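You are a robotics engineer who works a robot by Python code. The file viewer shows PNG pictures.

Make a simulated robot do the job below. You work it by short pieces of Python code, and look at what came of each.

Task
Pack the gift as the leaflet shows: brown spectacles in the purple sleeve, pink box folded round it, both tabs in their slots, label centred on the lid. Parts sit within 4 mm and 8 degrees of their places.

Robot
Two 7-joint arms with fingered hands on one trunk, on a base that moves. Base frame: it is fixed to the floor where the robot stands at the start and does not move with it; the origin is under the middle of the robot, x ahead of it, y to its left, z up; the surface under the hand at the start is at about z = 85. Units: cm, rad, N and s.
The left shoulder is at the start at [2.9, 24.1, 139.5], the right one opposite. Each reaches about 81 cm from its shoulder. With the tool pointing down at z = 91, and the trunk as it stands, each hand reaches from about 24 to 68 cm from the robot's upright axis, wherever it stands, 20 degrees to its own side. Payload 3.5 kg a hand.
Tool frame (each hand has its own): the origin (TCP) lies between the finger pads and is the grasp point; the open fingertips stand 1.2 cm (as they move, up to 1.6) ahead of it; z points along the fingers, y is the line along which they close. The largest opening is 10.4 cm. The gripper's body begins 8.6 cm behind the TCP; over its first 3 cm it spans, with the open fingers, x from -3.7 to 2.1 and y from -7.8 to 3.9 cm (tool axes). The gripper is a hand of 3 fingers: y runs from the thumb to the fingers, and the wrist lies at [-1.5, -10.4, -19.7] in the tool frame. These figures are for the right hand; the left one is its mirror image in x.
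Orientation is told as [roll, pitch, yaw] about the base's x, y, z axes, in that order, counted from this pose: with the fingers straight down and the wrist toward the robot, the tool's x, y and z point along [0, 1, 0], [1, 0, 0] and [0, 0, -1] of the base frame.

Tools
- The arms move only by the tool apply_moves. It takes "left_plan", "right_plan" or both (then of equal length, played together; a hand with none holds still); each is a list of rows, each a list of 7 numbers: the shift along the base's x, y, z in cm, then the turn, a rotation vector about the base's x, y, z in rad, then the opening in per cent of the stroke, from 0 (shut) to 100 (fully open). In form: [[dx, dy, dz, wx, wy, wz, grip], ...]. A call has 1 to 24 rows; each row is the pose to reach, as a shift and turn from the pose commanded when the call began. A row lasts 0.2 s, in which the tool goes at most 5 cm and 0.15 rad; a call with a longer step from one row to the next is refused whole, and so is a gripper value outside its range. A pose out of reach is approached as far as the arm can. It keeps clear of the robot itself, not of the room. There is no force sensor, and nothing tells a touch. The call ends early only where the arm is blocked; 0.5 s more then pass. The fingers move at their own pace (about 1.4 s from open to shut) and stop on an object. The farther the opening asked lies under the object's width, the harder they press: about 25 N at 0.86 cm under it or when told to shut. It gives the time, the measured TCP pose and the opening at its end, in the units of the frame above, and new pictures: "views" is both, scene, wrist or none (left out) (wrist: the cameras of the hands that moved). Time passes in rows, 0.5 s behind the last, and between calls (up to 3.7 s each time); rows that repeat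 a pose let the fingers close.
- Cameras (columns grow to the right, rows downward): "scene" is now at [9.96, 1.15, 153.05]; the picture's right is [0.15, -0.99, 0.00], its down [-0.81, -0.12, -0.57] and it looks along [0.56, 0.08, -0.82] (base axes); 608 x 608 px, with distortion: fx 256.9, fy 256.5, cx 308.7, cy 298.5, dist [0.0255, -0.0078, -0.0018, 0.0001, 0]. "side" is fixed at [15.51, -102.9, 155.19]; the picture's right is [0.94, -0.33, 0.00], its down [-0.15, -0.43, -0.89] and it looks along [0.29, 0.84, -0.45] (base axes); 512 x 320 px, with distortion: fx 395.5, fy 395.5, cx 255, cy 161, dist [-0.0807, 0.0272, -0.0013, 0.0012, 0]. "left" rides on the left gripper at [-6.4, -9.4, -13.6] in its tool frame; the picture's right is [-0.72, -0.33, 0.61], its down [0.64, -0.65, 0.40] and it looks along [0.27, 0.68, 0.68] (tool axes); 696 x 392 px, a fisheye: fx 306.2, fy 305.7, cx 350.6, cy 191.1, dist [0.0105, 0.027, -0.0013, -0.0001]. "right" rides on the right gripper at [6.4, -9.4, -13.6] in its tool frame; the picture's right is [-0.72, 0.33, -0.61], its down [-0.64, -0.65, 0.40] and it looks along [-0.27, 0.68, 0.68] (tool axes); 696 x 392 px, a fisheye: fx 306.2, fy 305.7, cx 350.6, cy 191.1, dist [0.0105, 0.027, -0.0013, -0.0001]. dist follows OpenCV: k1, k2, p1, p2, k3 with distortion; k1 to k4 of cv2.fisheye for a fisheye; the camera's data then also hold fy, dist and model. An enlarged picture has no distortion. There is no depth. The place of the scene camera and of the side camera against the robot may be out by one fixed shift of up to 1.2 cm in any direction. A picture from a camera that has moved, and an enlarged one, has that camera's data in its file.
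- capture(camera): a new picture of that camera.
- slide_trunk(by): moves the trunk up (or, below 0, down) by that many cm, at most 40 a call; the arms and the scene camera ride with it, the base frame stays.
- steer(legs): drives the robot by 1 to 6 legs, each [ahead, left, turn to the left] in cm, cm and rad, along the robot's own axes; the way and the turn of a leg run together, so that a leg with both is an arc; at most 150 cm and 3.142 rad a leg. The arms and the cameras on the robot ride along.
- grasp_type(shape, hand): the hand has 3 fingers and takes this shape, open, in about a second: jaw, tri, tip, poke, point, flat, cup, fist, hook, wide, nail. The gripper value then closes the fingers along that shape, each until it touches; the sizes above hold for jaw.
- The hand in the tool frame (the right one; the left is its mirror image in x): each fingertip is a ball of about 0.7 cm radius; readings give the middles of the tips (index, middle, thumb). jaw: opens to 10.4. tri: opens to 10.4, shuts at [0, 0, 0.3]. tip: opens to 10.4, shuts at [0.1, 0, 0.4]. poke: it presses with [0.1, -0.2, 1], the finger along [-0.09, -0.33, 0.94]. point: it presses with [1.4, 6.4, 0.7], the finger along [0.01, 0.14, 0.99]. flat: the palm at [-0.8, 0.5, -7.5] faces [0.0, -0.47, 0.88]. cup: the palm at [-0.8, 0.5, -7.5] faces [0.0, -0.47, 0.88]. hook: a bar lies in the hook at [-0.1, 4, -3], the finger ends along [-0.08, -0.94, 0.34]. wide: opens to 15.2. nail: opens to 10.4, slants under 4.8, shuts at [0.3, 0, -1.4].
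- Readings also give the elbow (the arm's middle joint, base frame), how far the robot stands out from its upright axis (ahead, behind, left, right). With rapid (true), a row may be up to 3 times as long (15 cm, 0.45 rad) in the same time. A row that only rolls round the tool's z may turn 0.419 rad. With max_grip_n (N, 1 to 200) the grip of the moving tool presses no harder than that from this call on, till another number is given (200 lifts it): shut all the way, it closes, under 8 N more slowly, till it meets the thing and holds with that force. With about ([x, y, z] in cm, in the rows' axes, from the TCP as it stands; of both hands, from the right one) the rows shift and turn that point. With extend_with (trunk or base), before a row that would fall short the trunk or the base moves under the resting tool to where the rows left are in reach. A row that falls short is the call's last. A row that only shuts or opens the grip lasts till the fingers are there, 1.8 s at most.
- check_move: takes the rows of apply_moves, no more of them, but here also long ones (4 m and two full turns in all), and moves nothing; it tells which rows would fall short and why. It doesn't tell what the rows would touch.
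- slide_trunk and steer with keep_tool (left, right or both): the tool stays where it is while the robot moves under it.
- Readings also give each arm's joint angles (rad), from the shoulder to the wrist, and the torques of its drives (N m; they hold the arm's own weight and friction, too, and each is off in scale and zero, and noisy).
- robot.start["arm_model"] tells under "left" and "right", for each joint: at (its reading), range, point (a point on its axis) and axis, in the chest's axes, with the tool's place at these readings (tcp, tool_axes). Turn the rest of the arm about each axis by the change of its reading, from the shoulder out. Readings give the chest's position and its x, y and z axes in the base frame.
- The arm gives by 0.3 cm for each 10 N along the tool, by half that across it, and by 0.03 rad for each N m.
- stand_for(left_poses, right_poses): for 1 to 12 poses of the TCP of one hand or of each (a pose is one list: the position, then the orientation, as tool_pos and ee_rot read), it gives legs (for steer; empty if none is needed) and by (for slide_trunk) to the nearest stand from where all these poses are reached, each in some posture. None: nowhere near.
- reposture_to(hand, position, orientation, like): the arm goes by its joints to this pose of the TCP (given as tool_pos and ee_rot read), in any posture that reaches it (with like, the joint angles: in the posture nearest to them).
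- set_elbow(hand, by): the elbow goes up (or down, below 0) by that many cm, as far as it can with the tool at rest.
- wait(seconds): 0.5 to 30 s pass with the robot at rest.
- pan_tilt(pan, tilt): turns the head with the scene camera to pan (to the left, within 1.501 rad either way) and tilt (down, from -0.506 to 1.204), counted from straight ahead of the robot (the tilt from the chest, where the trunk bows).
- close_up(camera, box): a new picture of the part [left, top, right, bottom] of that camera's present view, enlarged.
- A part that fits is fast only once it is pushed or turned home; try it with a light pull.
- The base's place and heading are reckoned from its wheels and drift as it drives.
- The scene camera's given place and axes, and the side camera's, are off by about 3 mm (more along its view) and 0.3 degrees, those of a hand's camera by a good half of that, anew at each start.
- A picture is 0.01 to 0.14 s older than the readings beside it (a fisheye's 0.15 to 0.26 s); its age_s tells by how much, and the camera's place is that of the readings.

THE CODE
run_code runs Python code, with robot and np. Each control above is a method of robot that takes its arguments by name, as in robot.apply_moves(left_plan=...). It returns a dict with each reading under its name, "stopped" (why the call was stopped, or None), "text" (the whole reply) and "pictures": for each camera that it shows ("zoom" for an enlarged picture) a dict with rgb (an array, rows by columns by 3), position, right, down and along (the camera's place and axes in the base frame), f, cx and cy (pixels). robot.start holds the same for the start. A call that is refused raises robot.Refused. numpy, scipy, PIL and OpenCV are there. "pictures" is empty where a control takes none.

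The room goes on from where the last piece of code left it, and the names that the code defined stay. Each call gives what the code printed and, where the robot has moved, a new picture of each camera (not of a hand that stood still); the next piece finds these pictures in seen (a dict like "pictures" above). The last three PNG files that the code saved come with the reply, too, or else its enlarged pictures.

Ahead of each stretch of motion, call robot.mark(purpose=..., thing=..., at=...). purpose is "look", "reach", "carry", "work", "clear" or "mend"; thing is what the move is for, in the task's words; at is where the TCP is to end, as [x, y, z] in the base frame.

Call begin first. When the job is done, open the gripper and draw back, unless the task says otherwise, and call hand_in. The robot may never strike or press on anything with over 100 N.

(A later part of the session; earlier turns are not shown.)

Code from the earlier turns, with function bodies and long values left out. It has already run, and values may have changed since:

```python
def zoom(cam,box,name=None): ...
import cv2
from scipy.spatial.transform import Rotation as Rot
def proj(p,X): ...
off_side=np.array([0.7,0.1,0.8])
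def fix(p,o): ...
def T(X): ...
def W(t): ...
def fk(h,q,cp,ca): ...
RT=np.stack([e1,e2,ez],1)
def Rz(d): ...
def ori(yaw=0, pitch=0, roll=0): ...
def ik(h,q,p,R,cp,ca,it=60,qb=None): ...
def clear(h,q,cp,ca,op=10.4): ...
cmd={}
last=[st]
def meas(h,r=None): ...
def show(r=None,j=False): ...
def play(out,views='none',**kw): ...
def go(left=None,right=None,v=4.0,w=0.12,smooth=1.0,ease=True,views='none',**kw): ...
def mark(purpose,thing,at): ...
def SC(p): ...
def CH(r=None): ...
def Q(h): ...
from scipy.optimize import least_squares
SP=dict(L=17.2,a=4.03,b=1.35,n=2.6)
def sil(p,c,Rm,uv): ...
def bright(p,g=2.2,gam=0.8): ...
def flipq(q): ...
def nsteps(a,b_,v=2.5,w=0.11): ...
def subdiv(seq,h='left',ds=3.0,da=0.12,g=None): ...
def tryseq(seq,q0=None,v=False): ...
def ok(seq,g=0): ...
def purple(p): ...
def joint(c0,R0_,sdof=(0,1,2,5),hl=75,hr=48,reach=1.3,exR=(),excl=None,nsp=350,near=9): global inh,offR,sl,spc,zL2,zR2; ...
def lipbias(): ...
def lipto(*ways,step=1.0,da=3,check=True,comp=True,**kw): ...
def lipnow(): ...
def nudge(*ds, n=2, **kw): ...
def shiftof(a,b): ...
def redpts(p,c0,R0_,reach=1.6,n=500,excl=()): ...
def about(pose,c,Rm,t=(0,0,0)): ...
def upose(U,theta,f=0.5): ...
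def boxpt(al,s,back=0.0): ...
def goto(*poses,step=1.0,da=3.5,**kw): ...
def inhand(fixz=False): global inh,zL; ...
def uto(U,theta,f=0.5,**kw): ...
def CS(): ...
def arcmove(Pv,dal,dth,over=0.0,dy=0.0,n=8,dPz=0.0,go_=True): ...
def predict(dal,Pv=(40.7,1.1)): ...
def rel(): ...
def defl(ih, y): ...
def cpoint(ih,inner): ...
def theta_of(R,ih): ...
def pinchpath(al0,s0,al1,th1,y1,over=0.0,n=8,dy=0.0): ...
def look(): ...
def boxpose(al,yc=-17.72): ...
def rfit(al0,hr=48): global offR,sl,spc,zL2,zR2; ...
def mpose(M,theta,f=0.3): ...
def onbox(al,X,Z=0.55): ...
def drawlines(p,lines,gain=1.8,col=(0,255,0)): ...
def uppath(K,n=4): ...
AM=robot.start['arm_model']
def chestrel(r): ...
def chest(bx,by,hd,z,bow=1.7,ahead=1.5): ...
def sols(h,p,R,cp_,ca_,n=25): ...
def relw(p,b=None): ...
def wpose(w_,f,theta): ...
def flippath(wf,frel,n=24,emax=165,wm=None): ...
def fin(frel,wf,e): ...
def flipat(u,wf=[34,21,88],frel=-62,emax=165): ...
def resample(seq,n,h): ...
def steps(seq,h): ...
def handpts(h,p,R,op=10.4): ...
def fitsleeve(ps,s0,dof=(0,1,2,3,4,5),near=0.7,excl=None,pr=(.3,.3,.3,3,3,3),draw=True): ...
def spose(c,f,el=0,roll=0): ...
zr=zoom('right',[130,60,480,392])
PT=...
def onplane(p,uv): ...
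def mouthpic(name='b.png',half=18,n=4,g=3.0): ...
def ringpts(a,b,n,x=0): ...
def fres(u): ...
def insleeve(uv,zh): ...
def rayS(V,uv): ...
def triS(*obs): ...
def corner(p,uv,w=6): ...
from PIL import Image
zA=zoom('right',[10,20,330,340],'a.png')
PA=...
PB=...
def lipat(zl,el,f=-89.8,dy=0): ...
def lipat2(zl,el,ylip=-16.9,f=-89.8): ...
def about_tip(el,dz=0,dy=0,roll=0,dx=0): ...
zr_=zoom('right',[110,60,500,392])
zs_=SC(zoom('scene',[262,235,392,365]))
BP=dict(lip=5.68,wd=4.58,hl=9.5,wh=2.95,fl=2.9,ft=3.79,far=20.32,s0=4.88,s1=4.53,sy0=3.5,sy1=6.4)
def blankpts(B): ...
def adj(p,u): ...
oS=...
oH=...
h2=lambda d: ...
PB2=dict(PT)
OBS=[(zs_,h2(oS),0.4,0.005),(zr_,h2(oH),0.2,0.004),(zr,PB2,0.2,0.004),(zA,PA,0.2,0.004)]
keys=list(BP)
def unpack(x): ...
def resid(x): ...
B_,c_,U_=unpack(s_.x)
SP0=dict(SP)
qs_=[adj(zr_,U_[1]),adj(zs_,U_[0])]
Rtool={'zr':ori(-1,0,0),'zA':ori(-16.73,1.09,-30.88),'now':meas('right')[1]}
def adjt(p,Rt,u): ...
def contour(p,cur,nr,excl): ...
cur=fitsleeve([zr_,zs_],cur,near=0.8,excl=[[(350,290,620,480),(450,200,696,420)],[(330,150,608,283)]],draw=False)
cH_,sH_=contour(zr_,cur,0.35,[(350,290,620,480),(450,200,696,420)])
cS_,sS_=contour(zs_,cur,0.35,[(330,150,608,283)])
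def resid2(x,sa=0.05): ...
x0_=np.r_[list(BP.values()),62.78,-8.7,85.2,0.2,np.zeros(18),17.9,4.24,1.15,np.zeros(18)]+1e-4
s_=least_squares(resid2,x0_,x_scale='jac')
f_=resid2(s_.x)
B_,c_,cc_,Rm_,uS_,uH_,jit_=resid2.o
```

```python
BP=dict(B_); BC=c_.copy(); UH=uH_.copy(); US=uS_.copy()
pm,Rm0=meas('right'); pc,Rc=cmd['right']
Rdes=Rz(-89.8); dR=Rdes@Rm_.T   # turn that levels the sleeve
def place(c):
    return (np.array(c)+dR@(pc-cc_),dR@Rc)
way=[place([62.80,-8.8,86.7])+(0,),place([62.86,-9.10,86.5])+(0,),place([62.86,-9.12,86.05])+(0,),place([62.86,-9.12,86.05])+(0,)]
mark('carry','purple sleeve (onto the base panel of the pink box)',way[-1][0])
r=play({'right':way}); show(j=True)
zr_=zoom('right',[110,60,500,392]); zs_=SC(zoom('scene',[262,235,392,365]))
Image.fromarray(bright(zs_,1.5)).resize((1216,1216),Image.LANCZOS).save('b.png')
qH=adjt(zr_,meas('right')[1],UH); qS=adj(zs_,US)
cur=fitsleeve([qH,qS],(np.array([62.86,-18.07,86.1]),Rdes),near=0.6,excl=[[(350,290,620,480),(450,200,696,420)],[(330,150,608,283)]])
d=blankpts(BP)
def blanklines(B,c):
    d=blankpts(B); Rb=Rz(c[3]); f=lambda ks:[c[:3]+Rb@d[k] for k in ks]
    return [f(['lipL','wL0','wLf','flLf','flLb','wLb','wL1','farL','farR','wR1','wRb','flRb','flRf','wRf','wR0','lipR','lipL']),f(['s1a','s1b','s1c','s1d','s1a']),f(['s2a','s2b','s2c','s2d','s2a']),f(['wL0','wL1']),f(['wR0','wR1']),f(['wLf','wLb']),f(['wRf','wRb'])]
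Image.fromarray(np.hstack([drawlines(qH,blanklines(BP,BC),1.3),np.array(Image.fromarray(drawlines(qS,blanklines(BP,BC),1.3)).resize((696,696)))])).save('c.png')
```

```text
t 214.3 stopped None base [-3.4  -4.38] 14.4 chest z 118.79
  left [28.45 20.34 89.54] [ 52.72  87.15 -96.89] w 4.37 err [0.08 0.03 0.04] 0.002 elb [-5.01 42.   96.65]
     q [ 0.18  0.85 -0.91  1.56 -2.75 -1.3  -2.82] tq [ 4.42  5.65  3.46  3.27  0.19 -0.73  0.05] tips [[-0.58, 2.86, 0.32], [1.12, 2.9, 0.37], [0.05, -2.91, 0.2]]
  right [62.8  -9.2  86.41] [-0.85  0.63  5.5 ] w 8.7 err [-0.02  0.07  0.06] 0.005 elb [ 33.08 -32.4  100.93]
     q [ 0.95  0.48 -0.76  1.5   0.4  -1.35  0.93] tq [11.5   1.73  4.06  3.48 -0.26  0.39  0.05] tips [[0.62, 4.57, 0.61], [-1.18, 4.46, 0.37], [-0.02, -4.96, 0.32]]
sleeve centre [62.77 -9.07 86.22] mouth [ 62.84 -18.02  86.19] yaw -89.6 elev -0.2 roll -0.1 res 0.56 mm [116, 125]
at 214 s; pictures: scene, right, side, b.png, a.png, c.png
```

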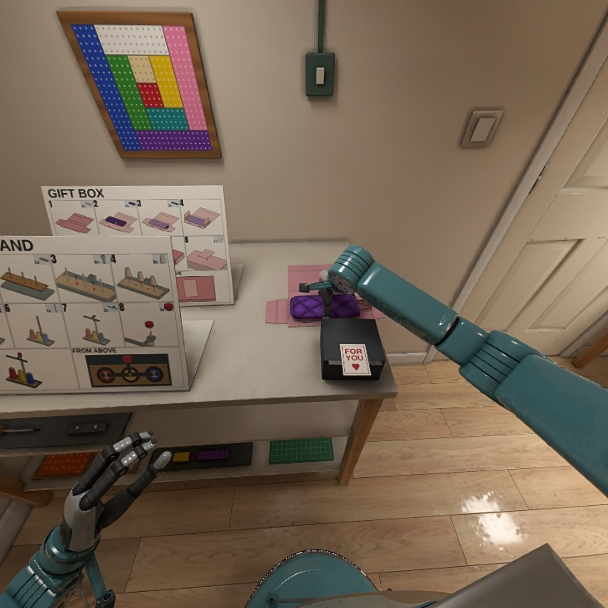

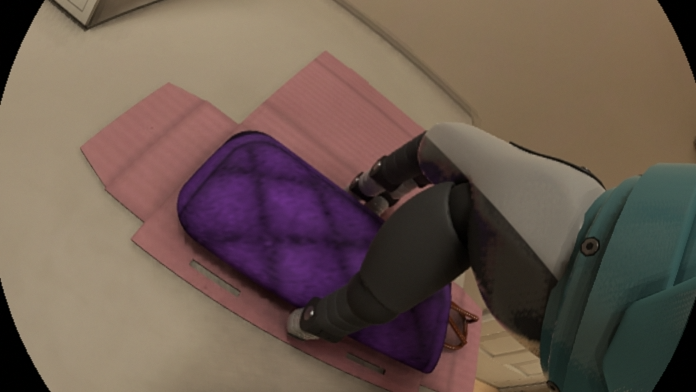

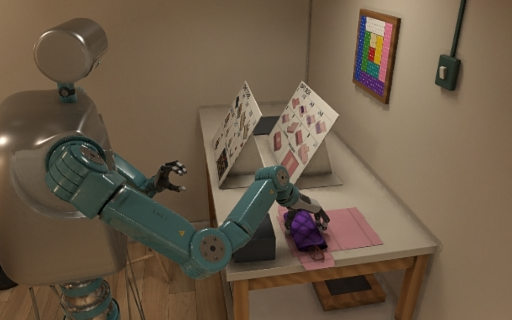

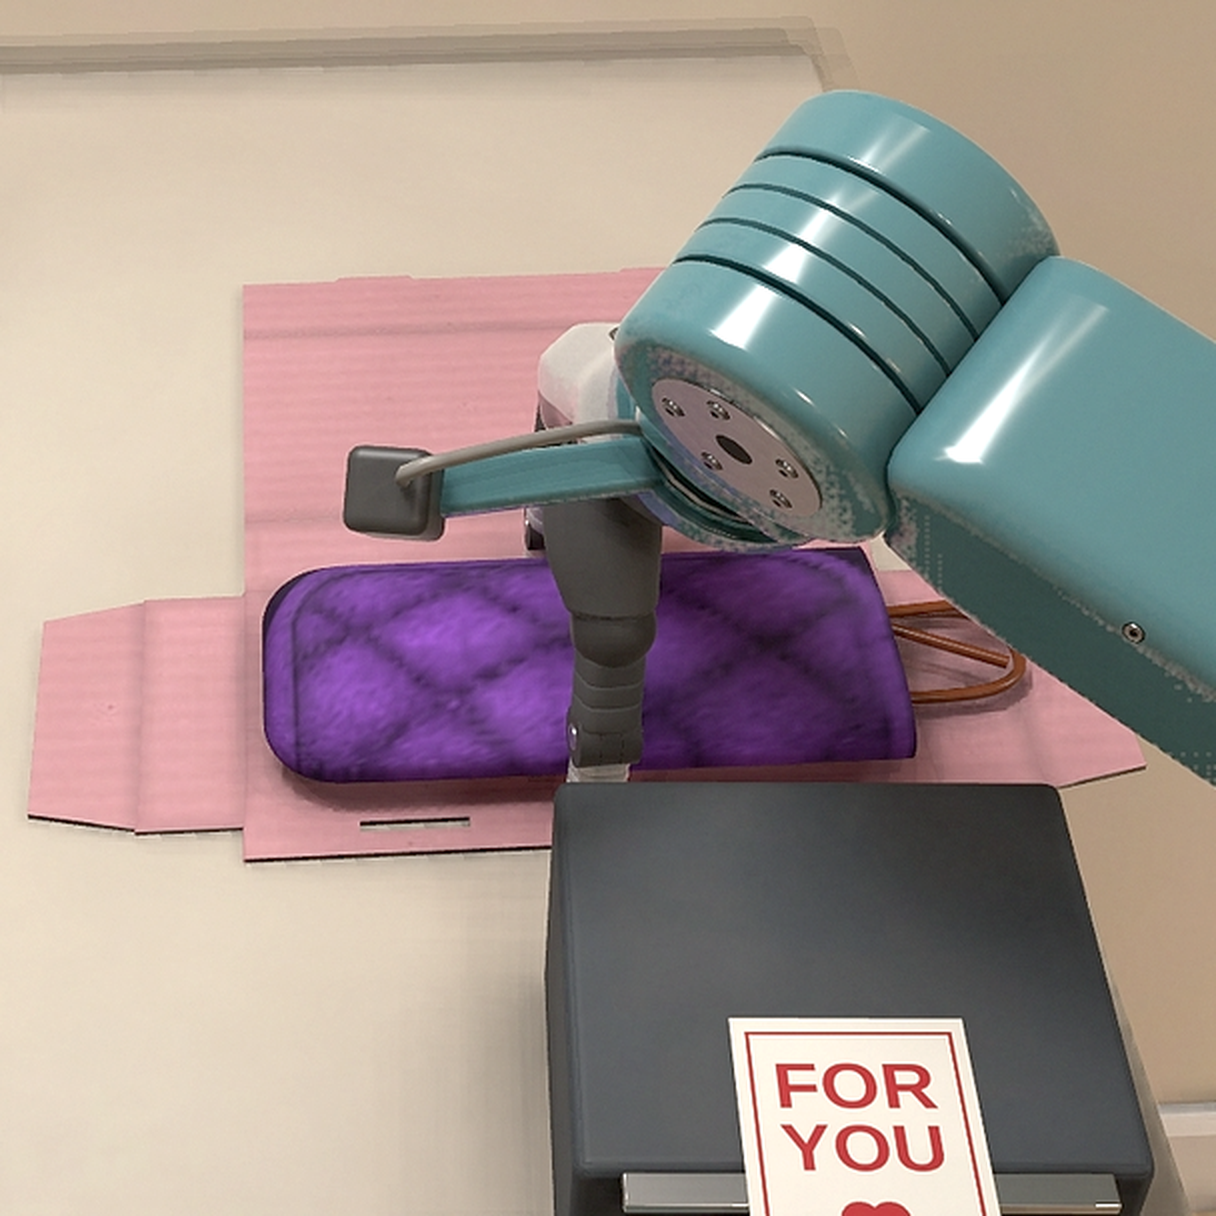

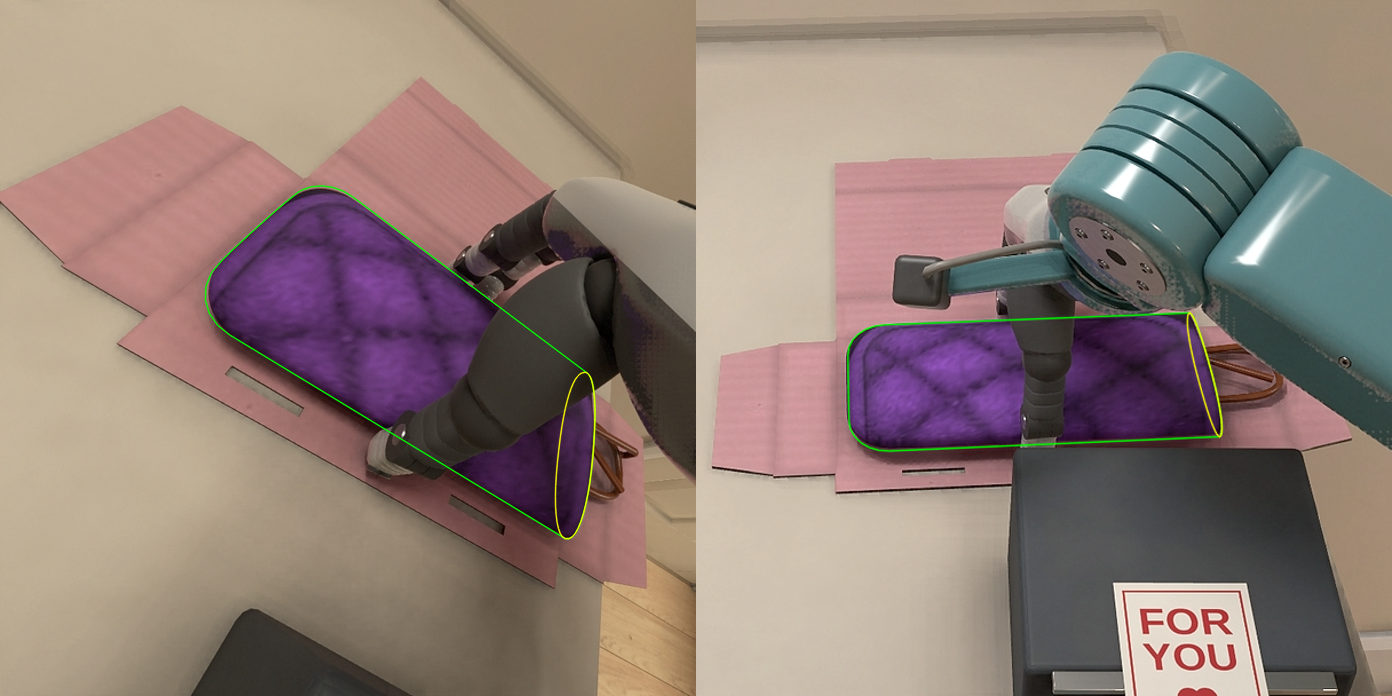

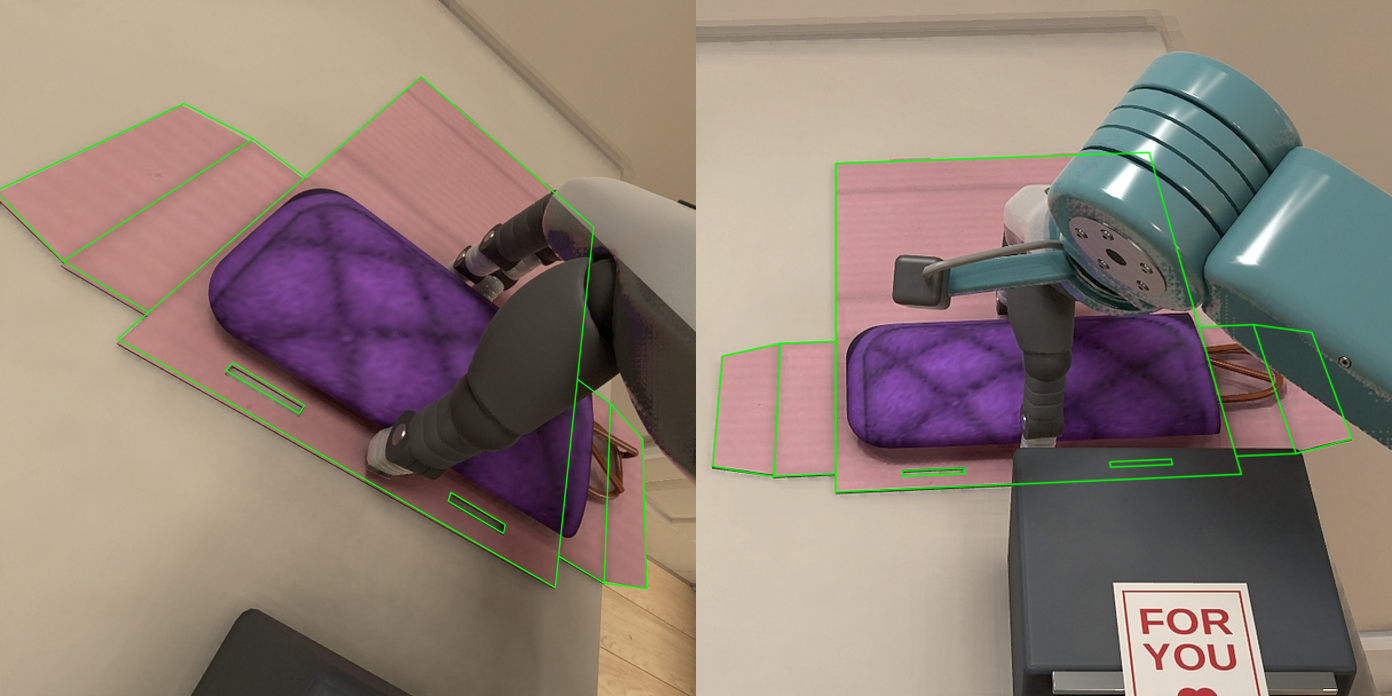

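```python
print(np.array(AM['right']['range']).T, '\n', np.array(AM['left']['range']).T)
cp,ca=CH(); _,_,pts,_=fk('right',Q('right'),cp,ca); print(pts.round(1), np.linalg.norm(pts[1]-pts[3]),np.linalg.norm(pts[5]-pts[3]))
TH={'right':np.array([0,-6,0.2]),'left':np.array([0,-6,0.2])}
def tpose(tip,R,off=(0,-6,0.2)): return np.array(tip,float)-R@np.array(off,float),R
KR=[tpose([62.9,-24,86.2],ori(90,85)),tpose([62.9,-16.7,86.1],ori(90,85)),tpose([62.9,-23.5,83.8],ori(90,85)),tpose([62.9,-19,90],ori(90,50)),([62.9,-13,88.3],ori(60,10)),tpose([74,-18.5,85.5],ori(90,50)),tpose([67,-17,94],ori(80,50)),([61,-14,90],ori(50,20))]
KL=[([62.9,-4,88.3],ori(-20,15)),tpose([58.5,5,85.6],ori(-15,45)),tpose([62,1.5,90],ori(-30,30)),([57.5,-3,86],ori(0,40)),([57,-4,87.5],ori(0,50))]
def chestz(bx,by,hd,z):
    f=(139.8-z)/21; return chest(bx,by,hd,z,1.7+6.3*f,1.5+3.7*f)
def evalstand(bx,by,hd,z,verbose=False):
    cp,ca=chestz(bx,by,hd,z); res=[]
    for h,K,q in (('right',KR,Q('right')),('left',KL,np.array([0.9,0.5,0.7,1.5,-0.4,-1.3,-0.9])*np.array([1,1,1,1,1,1,1]))):
        if h=='left': q=QL0.copy()
        rg=np.array(AM[h]['range']); t,R,_,_=fk(h,q,cp,ca); E=0; mar=9; el=9; cl=(99,)
        for i,(p,R2) in enumerate(K):
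            p=np.array(p,float); rv=Rot.from_matrix(R2@R.T).as_rotvec()
            for k in range(1,5): q,ep,er,pts=ik(h,q,t+(p-t)*k/4,Rot.from_rotvec(rv*k/4).as_matrix()@R,cp,ca,25)
            t,R=p,R2; E=max(E,ep+20*er); m=np.minimum(q-rg[:,0],rg[:,1]-q).min(); mar=min(mar,m); el=min(el,q[3])
            if verbose: print(h,i,q.round(2),'err %.2f'%(ep+20*er),'elb',pts[3].round(0),'wr',pts[5].round(0),clear(h,q,cp,ca,10.4))
        res.append((round(E,2),round(mar,2),round(el,2)))
    return res
cp,ca=chestz(12,-10,0,125); S_=sols('left',KL[0][0],KL[0][1],cp,ca,30)
for m,q,pts in S_[:12]: print(round(m,2),q,pts[3])
```

```text
[[-1.15 -0.4  -2.57  0.03 -2.86 -2.01 -3.  ]
 [ 2.97  2.57  2.57  2.51  2.86  2.01  3.  ]] 
 [[-1.15 -0.4  -2.57  0.03 -2.86 -2.01 -3.  ]
 [ 2.97  2.57  2.57  2.51  2.86  2.01  3.  ]]
[[  7.7 -19.1 118.5]
 [  9.4 -25.6 118.5]
 [ 16.  -28.3 112.9]
 [ 33.1 -32.3 100.8]
 [ 40.5 -26.6 101.3]
 [ 52.  -12.3 106.1]
 [ 55.4 -12.  101.7]] 30.3006966750496 27.986198329296165
0.63 [ 1.12  0.6  -1.6   1.89  0.13 -1.02  1.33] [ 40.67  28.59 110.74]
0.63 [ 0.74  0.53 -1.12  1.89  0.11 -1.06  0.93] [ 35.33  26.94 103.46]
0.63 [ 0.74  0.52 -1.12  1.89  0.11 -1.06  0.92] [ 35.28  26.9  103.4 ]
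0.63 [ 0.56  0.42 -0.89  1.89  0.09 -1.08  0.69] [ 32.19  24.41 100.05]
0.63 [ 0.42  0.29 -0.69  1.89  0.06 -1.1   0.47] [29.3  21.03 97.52]
0.63 [ 0.4   0.26 -0.65  1.89  0.05 -1.1   0.42] [28.72 20.2  97.09]
0.53 [ 0.31  0.13 -0.5   1.89  0.03 -1.11  0.23] [26.48 16.44 95.77]
0.48 [ 0.28  0.08 -0.46  1.89  0.02 -1.11  0.16] [25.81 15.1  95.51]
0.37 [ 0.23 -0.03 -0.36  1.89 -0.   -1.11  0.02] [24.5  12.   95.24]
0.17 [ 0.18 -0.23 -0.2   1.89 -0.03 -1.1  -0.23] [22.89  6.65 95.8 ]
0.17 [ 0.17 -0.23 -0.2   1.89 -0.04 -1.1  -0.23] [22.88  6.61 95.81]
0.17 [ 0.17 -0.23 -0.2   1.89 -0.04 -1.1  -0.23] [22.87  6.55 95.82]
at 214 s; pictures: none, as the robot has not moved
```

```python
QL0=np.array([0.56,0.42,-0.89,1.89,0.09,-1.08,0.69])
out_=[]
for bx,by,hd in ((12,-6,0),(12,-12,0),(12,-12,15),(12,-18,15),(12,-18,25),(12,-24,25),(12,-24,35),(8,-12,15)):
    for z in (118.8,128):
        print(bx,by,hd,z,evalstand(bx,by,hd,z))
```

```text
12 -6 0 118.8 [(np.float64(160.55), np.float64(0.0), np.float64(0.03)), (np.float64(0.0), np.float64(0.36), np.float64(1.96))]
12 -6 0 128 [(np.float64(9.9), np.float64(0.11), np.float64(0.33)), (np.float64(0.0), np.float64(0.52), np.float64(1.59))]
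12 -12 0 118.8 [(np.float64(156.45), np.float64(0.0), np.float64(0.03)), (np.float64(0.0), np.float64(0.33), np.float64(2.08))]
12 -12 0 128 [(np.float64(8.87), np.float64(0.28), np.float64(0.33)), (np.float64(0.0), np.float64(0.63), np.float64(1.72))]
12 -12 15 118.8 [(np.float64(0.0), np.float64(0.0), np.float64(0.79)), (np.float64(0.0), np.float64(0.54), np.float64(1.8))]
12 -12 15 128 [(np.float64(152.54), np.float64(0.0), np.float64(0.03)), (np.float64(0.0), np.float64(0.43), np.float64(1.53))]
12 -18 15 118.8 [(np.float64(0.0), np.float64(0.05), np.float64(0.8)), (np.float64(0.0), np.float64(0.47), np.float64(1.81))]
12 -18 15 128 [(np.float64(156.9), np.float64(0.0), np.float64(0.03)), (np.float64(0.0), np.float64(0.05), np.float64(1.53))]
12 -18 25 118.8 [(np.float64(0.0), np.float64(0.01), np.float64(1.1)), (np.float64(0.0), np.float64(0.53), np.float64(1.6))]
12 -18 25 128 [(np.float64(123.7), np.float64(0.0), np.float64(0.03)), (np.float64(0.0), np.float64(0.12), np.float64(1.3))]
12 -24 25 118.8 [(np.float64(0.0), np.float64(0.08), np.float64(1.07)), (np.float64(0.0), np.float64(0.57), np.float64(1.55))]
12 -24 25 128 [(np.float64(1.84), np.float64(0.16), np.float64(0.2)), (np.float64(0.0), np.float64(0.34), np.float64(1.25))]
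12 -24 35 118.8 [(np.float64(0.0), np.float64(0.13), np.float64(1.29)), (np.float64(0.0), np.float64(0.48), np.float64(1.3))]
12 -24 35 128 [(np.float64(0.0), np.float64(0.16), np.float64(0.43)), (np.float64(0.0), np.float64(0.32), np.float64(0.95))]
8 -12 15 118.8 [(np.float64(145.71), np.float64(0.0), np.float64(0.03)), (np.float64(0.0), np.float64(0.52), np.float64(1.61))]
8 -12 15 128 [(np.float64(153.9), np.float64(0.0), np.float64(0.03)), (np.float64(0.0), np.float64(0.32), np.float64(1.32))]
at 214 s; pictures: none, as the robot has not moved
```

```python
print(evalstand(12,-24,30,120,True))
print(evalstand(12,-30,40,120,True))
```

```text
right 0 [ 0.17  0.73 -0.37  1.28 -0.03  1.35  0.89] err 0.00 elb [ 43. -56.  97.] wr [ 64. -44.  84.] (np.float64(3.1), 'ttip', 'table')
right 1 [ 0.29  0.61 -0.45  1.27 -0.1   1.23  0.87] err 0.00 elb [ 44. -52.  95.] wr [ 64. -37.  83.] (np.float64(1.3), 'thumb', 'table')
right 2 [ 0.22  0.68 -0.4   1.15 -0.06  1.42  0.87] err 0.00 elb [ 43. -55.  96.] wr [ 64. -44.  81.] (np.float64(2.7), 'ttip', 'table')
right 3 [ 0.47  1.08 -0.7   1.82 -0.35  0.51  1.33] err 0.00 elb [ 49. -60. 105.] wr [ 64. -37.  99.] (np.float64(4.9), 'ttip', 'table')
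right 4 [ 1.97  0.78 -2.42  2.08  0.22 -0.57  1.69] err 0.00 elb [ 60. -47. 124.] wr [ 57. -26. 106.] (np.float64(1.2), 'ttip', 'table')
right 5 [ 0.81  0.83 -0.88  1.14 -0.35  0.89  1.27] err 0.00 elb [ 54. -52. 104.] wr [ 76. -37.  95.] (np.float64(11.8), 'cam', 'table')
right 6 [ 0.67  1.1  -0.82  1.86 -0.29  0.27  1.39] err 0.00 elb [ 51. -59. 107.] wr [ 65. -35. 103.] (np.float64(10.5), 'ttip', 'table')
right 7 [ 1.2   1.03 -1.6   2.28  0.09 -0.96  1.36] err 0.00 elb [ 56. -55. 111.] wr [ 52. -28. 105.] (np.float64(1.3), 'thumb', 'disp')
left 0 [ 0.96  0.19 -1.05  1.54  0.63 -0.91  0.22] err 0.00 elb [ 24.  15. 100.] wr [ 49.   3. 105.] (np.float64(0.6), 'ttip', 'table')
left 1 [ 0.69  0.43 -0.91  1.61  0.5  -0.22  0.19] err 0.00 elb [15. 18. 97.] wr [42. 11. 97.] (np.float64(-0.3), 'ttip', 'table')
left 2 [ 1.35  0.37 -1.52  1.4   1.26 -0.27  0.  ] err 0.00 elb [ 26.  21. 110.] wr [ 51.  10. 105.] (np.float64(3.7), 'wrist', 'cone')
left 3 [ 0.32  0.2  -0.83  1.83 -0.39 -0.58  0.66] err 0.00 elb [11.  7. 91.] wr [37. -1. 94.] (np.float64(-1.8), 'cam', 'disp')
left 4 [ 0.17  0.12 -0.72  1.82 -0.63 -0.33  0.73] err 0.00 elb [ 8.  3. 90.] wr [35. -2. 92.] (np.float64(-1.3), 'thumb', 'table')
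[(np.float64(0.0), np.float64(0.14), np.float64(1.14)), (np.float64(0.0), np.float64(0.52), np.float64(1.4))]
right 0 [-0.04  0.59 -0.02  1.4  -0.2   1.27  0.95] err 0.00 elb [ 42. -58.  95.] wr [ 64. -44.  84.] (np.float64(3.1), 'ttip', 'table')
right 1 [ 0.12  0.49 -0.13  1.36 -0.27  1.16  0.93] err 0.00 elb [ 44. -53.  93.] wr [ 64. -37.  83.] (np.float64(1.3), 'thumb', 'table')
right 2 [ 0.02  0.56 -0.06  1.28 -0.22  1.34  0.92] err 0.00 elb [ 43. -56.  94.] wr [ 64. -44.  81.] (np.float64(2.7), 'ttip', 'table')
right 3 [ 0.16  1.06 -0.37  1.91 -0.47  0.39  1.41] err 0.00 elb [ 52. -62. 104.] wr [ 64. -37.  99.] (np.float64(4.9), 'ttip', 'table')
right 4 [ 1.56  1.02 -1.9   2.11  0.41 -0.79  1.29] err 0.00 elb [ 62. -51. 116.] wr [ 57. -26. 106.] (np.float64(1.2), 'ttip', 'table')
right 5 [ 0.63  0.95 -0.75  1.28 -0.25  0.74  1.21] err 0.00 elb [ 56. -55. 104.] wr [ 76. -37.  95.] (np.float64(11.8), 'cam', 'table')
right 6 [ 0.42  1.16 -0.59  1.94 -0.13  0.13  1.22] err 0.00 elb [ 55. -61. 107.] wr [ 65. -35. 103.] (np.float64(10.5), 'ttip', 'table')
right 7 [ 0.66  0.98 -0.99  2.31  0.09 -1.12  1.13] err 0.00 elb [ 56. -55. 104.] wr [ 52. -28. 105.] (np.float64(1.3), 'thumb', 'disp')
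left 0 [ 1.09  0.06 -1.13  1.24  0.92 -0.78 -0.07] err 0.00 elb [ 22.   9. 103.] wr [ 49.   3. 105.] (np.float64(0.6), 'ttip', 'table')
left 1 [ 0.91  0.29 -1.05  1.28  1.78 -0.19 -1.  ] err 0.00 elb [ 14.  12. 100.] wr [42. 11. 97.] (np.float64(-0.3), 'ttip', 'table')
left 2 [ 1.24  0.09 -1.23  0.99  1.8  -0.54 -0.85] err 0.00 elb [ 23.  11. 107.] wr [ 51.  10. 105.] (np.float64(3.7), 'wrist', 'cone')
left 3 [ 0.45  0.14 -0.82  1.65 -0.01 -0.45  0.34] err 0.00 elb [ 9.  2. 92.] wr [37. -1. 94.] (np.float64(-1.8), 'cam', 'disp')
left 4 [ 0.33  0.1  -0.75  1.66 -0.12 -0.22  0.33] err 0.00 elb [ 7. -1. 91.] wr [35. -2. 92.] (np.float64(-1.3), 'thumb', 'table')
[(np.float64(0.0), np.float64(0.21), np.float64(1.28)), (np.float64(0.0), np.float64(0.46), np.float64(0.99))]
at 214 s; pictures: none, as the robot has not moved
```

```python
print({k:v for k,v in last[0].items() if 'stand' in k or 'out' in k})
pc,Rc=cmd['right']; p1=pc+[0.08,-0.03,-0.08]
mark('clear','purple sleeve',p1+[0,0,7])
seq=[(p1,Rc,0),(p1,Rc,84),(p1,Rc,100),(p1+[0,0,0.8],Rc,100),(p1+[0.2,0,3],Rc,100),(p1+[0.4,0,5.5],Rc,100),(p1+[0.4,0,7],Rc,100)]
r=play({'right':seq}); show(j=True)
zr_=zoom('right',[110,60,500,392]); zs_=SC(zoom('scene',[262,235,392,365]))
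Image.fromarray(bright(zs_,1.5)).resize((1216,1216),Image.LANCZOS).save('b.png')
qH=adjt(zr_,meas('right')[1],UH); qS=adj(zs_,US)
cur=fitsleeve([qH,qS],(np.array([62.86,-18.07,86.1]),Rdes),near=0.5,excl=[[(450,200,696,420)],[]])
p0=fix(robot.capture(camera='side')['pictures']['side'],off_side); u=proj(p0,W(meas('right')[0]+[0,0,2]))[0]
z=zoom('side',[int(u[0]-48),int(u[1]-30),int(u[0]+48),int(u[1]+30)]); Image.fromarray(bright(z,1.8)).resize((1280,800),Image.LANCZOS).save('c.png')
```

```text
{"right joints allow a turn about the tool's z of": [1.396, -1.745], 'stands out': [69.5, 24.0, 52.8, 44.1]}
t 217.2 stopped None base [-3.4  -4.38] 14.4 chest z 118.79
  left [28.47 20.33 89.52] [ 52.49  87.2  -96.66] w 4.37 err [0.1  0.02 0.02] 0.003 elb [-5.23 42.01 96.87]
     q [ 0.18  0.85 -0.91  1.56 -2.75 -1.3  -2.82] tq [ 4.43  5.95  3.45  3.59  0.22 -0.66  0.01] tips [[-0.58, 2.86, 0.32], [1.12, 2.9, 0.37], [0.05, -2.91, 0.2]]
  right [63.11 -9.12 93.45] [-0.68  0.46  5.39] w 10.31 err [-0.19  0.18  0.18] 0.001 elb [ 35.17 -32.24 103.46]
     q [ 1.07  0.5  -0.74  1.55  0.48 -1.49  0.9 ] tq [13.64  1.94  4.95  3.41 -0.28  0.37 -0.02] tips [[0.66, 5.4, 0.36], [-1.03, 5.93, 0.36], [-0.03, -6.0, 0.15]]
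sleeve centre [63.59 -9.59 86.1 ] mouth [ 64.79 -18.46  86.1 ] yaw -82.3 elev 0.0 roll 1.9 res 0.60 mm [127, 150]
at 217 s; pictures: scene, right, side, b.png, a.png, c.png
```

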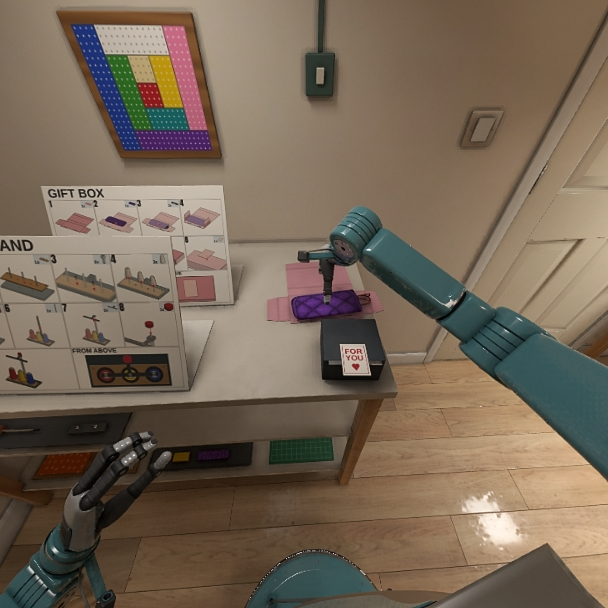

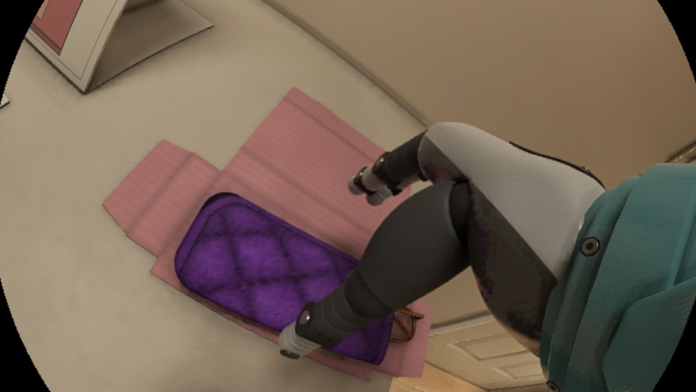

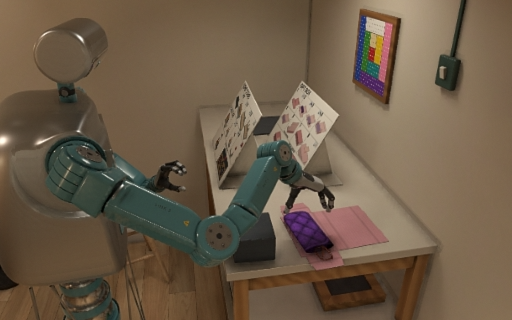

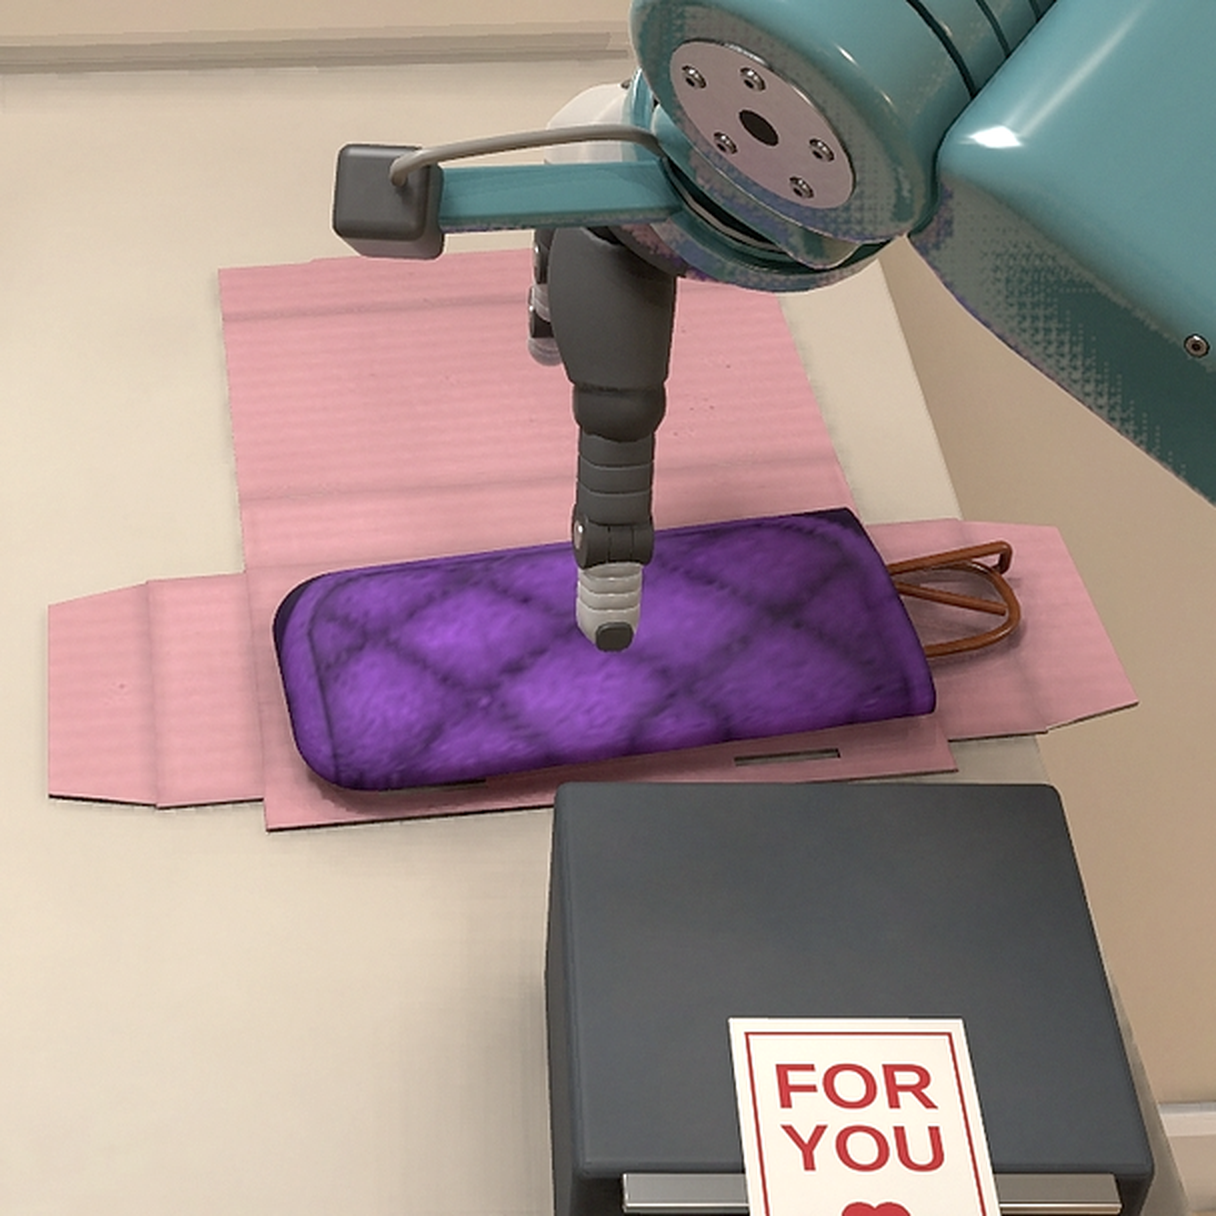

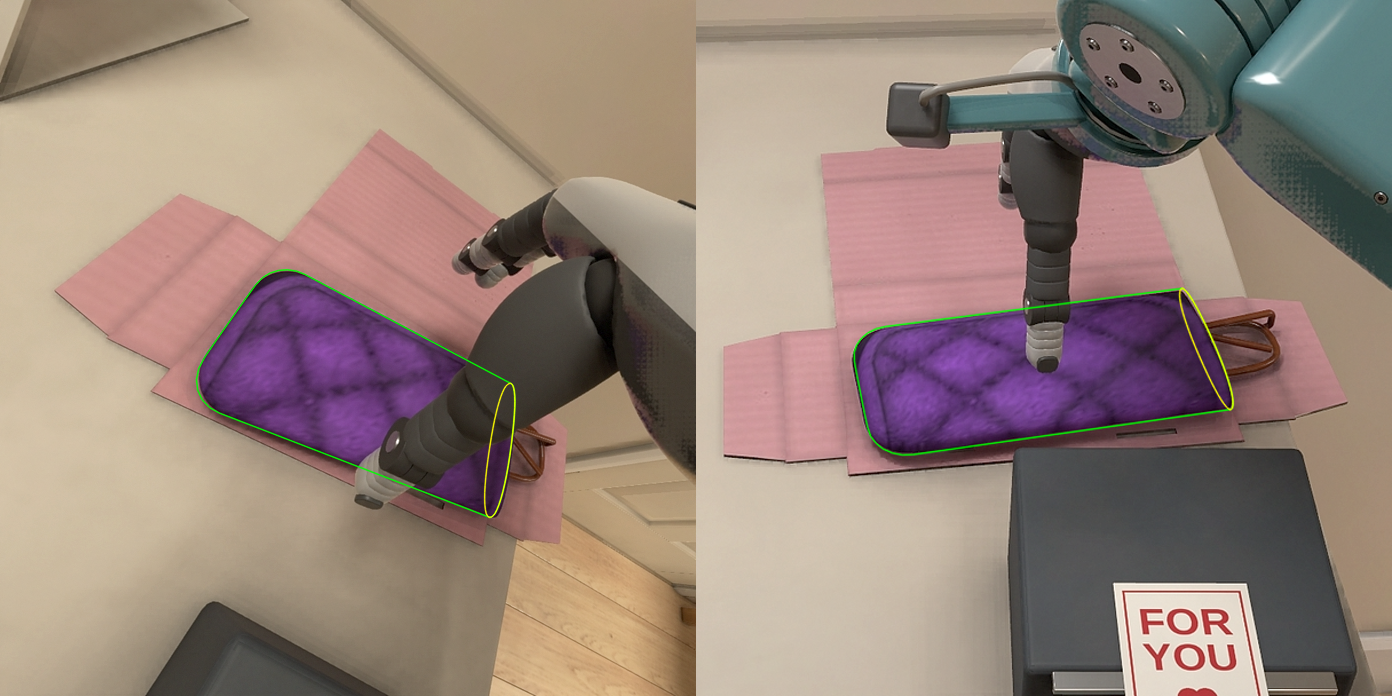

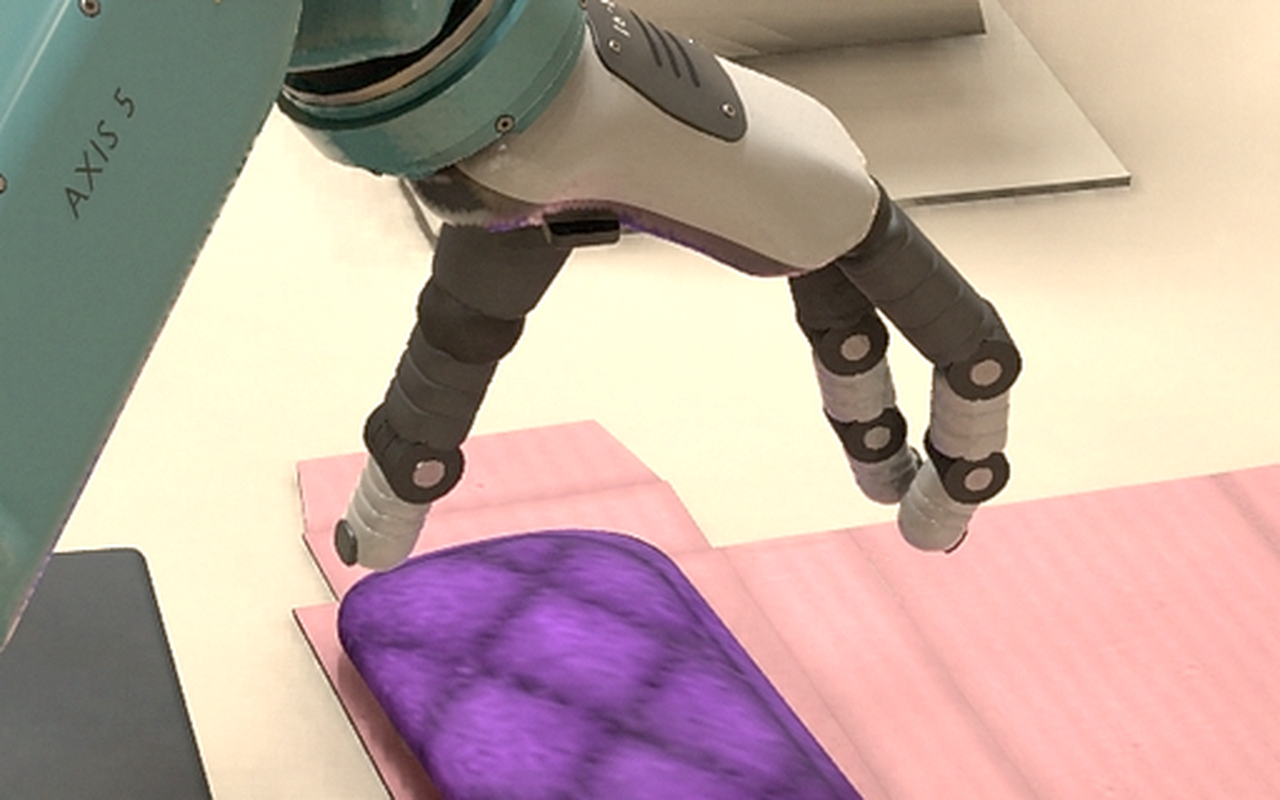

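```python
def fitblank(obs,c0,fixz=True):
    d=blankpts(BP)
    def f(u):
        c=np.array([u[0],u[1],c0[2] if fixz else u[3]]); Rb=Rz(u[2])
        return np.concatenate([(proj(q,W(np.array([c+Rb@d[k] for k in o])))-np.array(list(o.values()))).ravel() for q,o in obs]+[[u[3]-c0[2]]])
    s=least_squares(f,[c0[0],c0[1],c0[3],c0[2]],loss='soft_l1'); print('blank',s.x,'rms px %.2f'%np.sqrt((s.fun**2).mean())); return np.array([s.x[0],s.x[1],c0[2] if fixz else s.x[3],s.x[2]])
oS={'lipL':(267,829),'wL0':(264,798),'wLf':(157,805),'flLf':(49,794),'flLb':(49,606),'wLb':(147,581),'wL1':(244,573),'farL':(218,269),'flRf':(1137,703),'wRf':(1046,731),'lipR':(957,770),'flRb':(1058,527),'s2b':(734,757),'s2c':(836,749)}
BC=fitblank([(qS,h2(oS))],BC)
cs_=cur[0]+cur[1]@[-8.95,0,0]; print('sleeve rel',Rz(-BC[3])@(cs_-BC[:3]),np.degrees(np.arctan2(cur[1][1,0],cur[1][0,0]))+90-BC[3])
Image.fromarray(np.hstack([drawlines(qH,blanklines(BP,BC),1.3),np.array(Image.fromarray(drawlines(qS,blanklines(BP,BC),1.3)).resize((696,696)))])).save('c.png')
r_=robot.capture(camera='right'); print({k:v for k,v in r_.items() if 'finger' in k})
z=zoom('right',[330,130,450,230]); Image.fromarray(bright(z,1.6)).save('b.png')
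```

```text
blank [64.47 -9.39  3.48 84.94] rms px 0.41
sleeve rel [-0.89 -0.15  1.16] 4.236282846912689
{}
at 217 s; pictures: c.png, b.png
```

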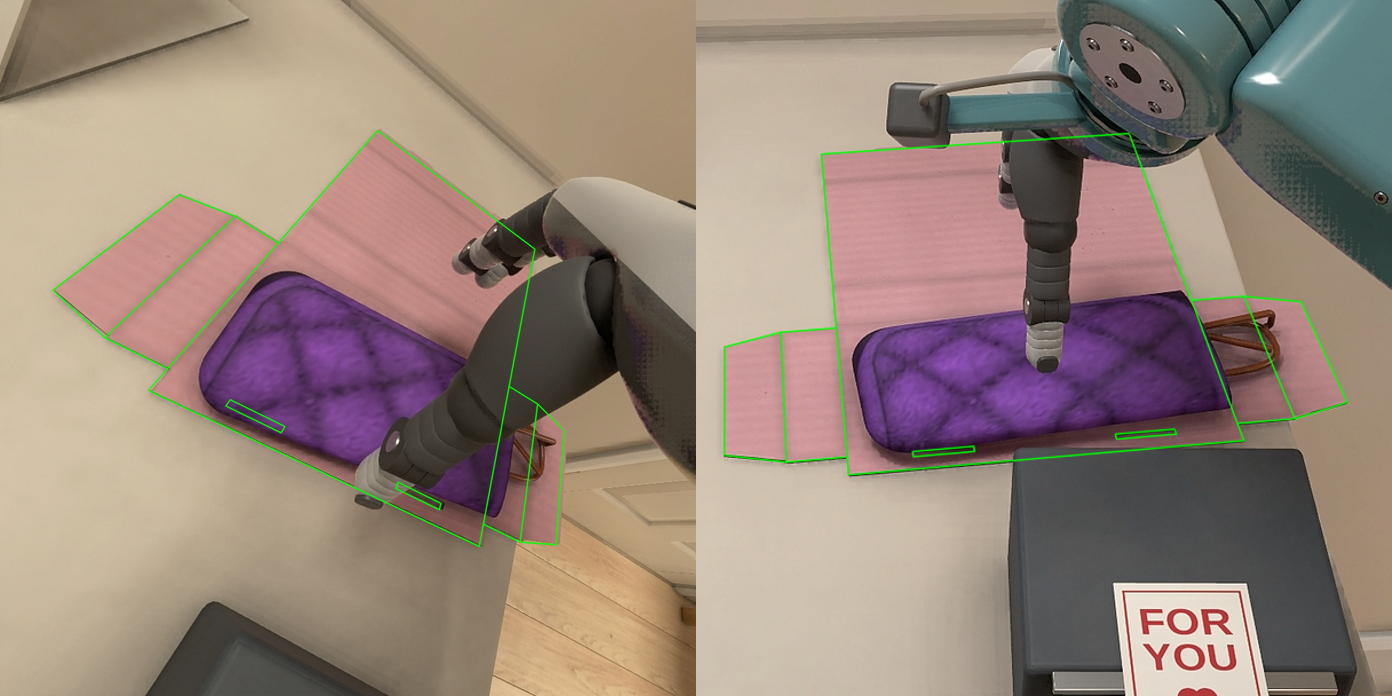

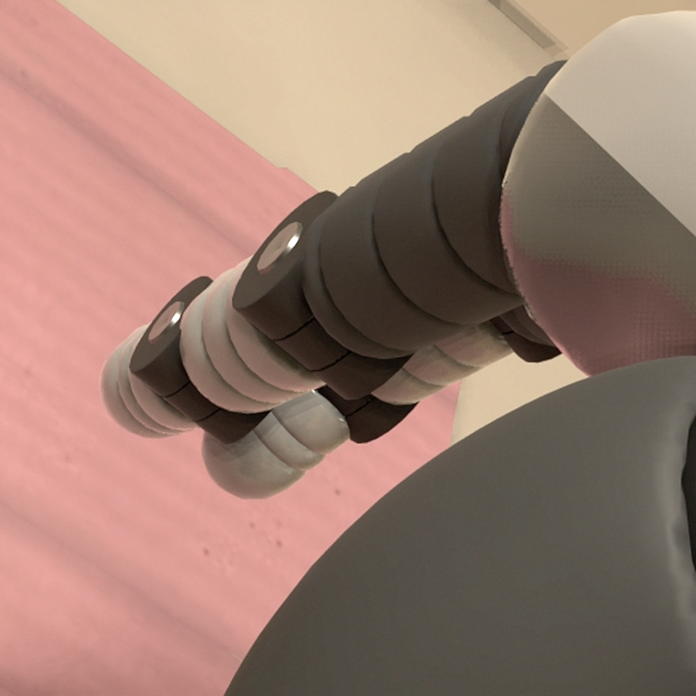

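```python
fy=np.degrees(np.arctan2(cur[1][1,0],cur[1][0,0])); Rg=ori(fy+90,0,0); pg=cs_+cur[1]@[1.3,0,0]; pg[2]=86.58
mark('mend','purple sleeve (re-centre it on the base panel)',pg)
go(right=[(pg+[0,0,2.5],Rg,100),(pg,Rg,100)],v=2.5)
r=play({'right':[(pg,Rg,0),(pg,Rg,0),(pg,Rg,0),(pg+[0,0,0.15],Rg,0),(pg+[0,0,0.35],Rg,0)]},max_grip_n=8); show(j=True)
zr_=zoom('right',[110,60,500,392]); zs_=SC(zoom('scene',[262,235,392,365]))
qH=adjt(zr_,meas('right')[1],UH); qS=adj(zs_,US)
cur=fitsleeve([qH,qS],cur,near=0.6,excl=[[(350,290,620,480),(450,200,696,420)],[(330,150,608,283)]])
Image.fromarray(np.hstack([drawlines(qH,blanklines(BP,BC),1.3),np.array(Image.fromarray(drawlines(qS,blanklines(BP,BC),1.3)).resize((696,696)))])).save('c.png')
```

```text
t 218.5 stopped None base [-3.4  -4.38] 14.4 chest z 118.79
  left [28.47 20.33 89.53] [ 52.26  87.09 -96.49] w 4.37 err [0.1  0.02 0.03] 0.002 elb [-5.08 41.96 97.02]
  right [ 63.85 -10.88  86.6 ] [ 7.51 -0.11  0.06] w 10.31 err [0.09 0.01 0.02] 0.004 elb [ 33.89 -32.78 102.03]
t 220.6 stopped None base [-3.4  -4.38] 14.4 chest z 118.79
  left [28.47 20.33 89.53] [ 52.54  87.15 -96.72] w 4.37 err [0.1  0.02 0.03] 0.002 elb [-5.08 41.96 97.02]
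     q [ 0.18  0.85 -0.91  1.56 -2.75 -1.3  -2.82] tq [ 4.38  5.9   3.53  3.54  0.22 -0.67  0.02] tips [[-0.58, 2.86, 0.32], [1.12, 2.9, 0.37], [0.05, -2.91, 0.2]]
  right [ 63.65 -10.82  87.03] [ 7.51 -0.11  0.06] w 9.03 err [-0.12  0.07  0.1 ] 0.004 elb [ 33.97 -33.   102.32]
     q [ 1.    0.52 -0.79  1.45  0.48 -1.32  0.73] tq [13.91  1.51  5.16  3.41 -0.27  0.58 -0.02] tips [[0.62, 4.82, 0.67], [-1.07, 4.49, 0.37], [-0.02, -4.98, 0.37]]
sleeve centre [63.69 -9.54 86.38] mouth [ 64.74 -18.43  86.52] yaw -83.2 elev 0.9 roll 2.0 res 0.49 mm [117, 120]
at 221 s; pictures: scene, right, side, a.png, c.png
```

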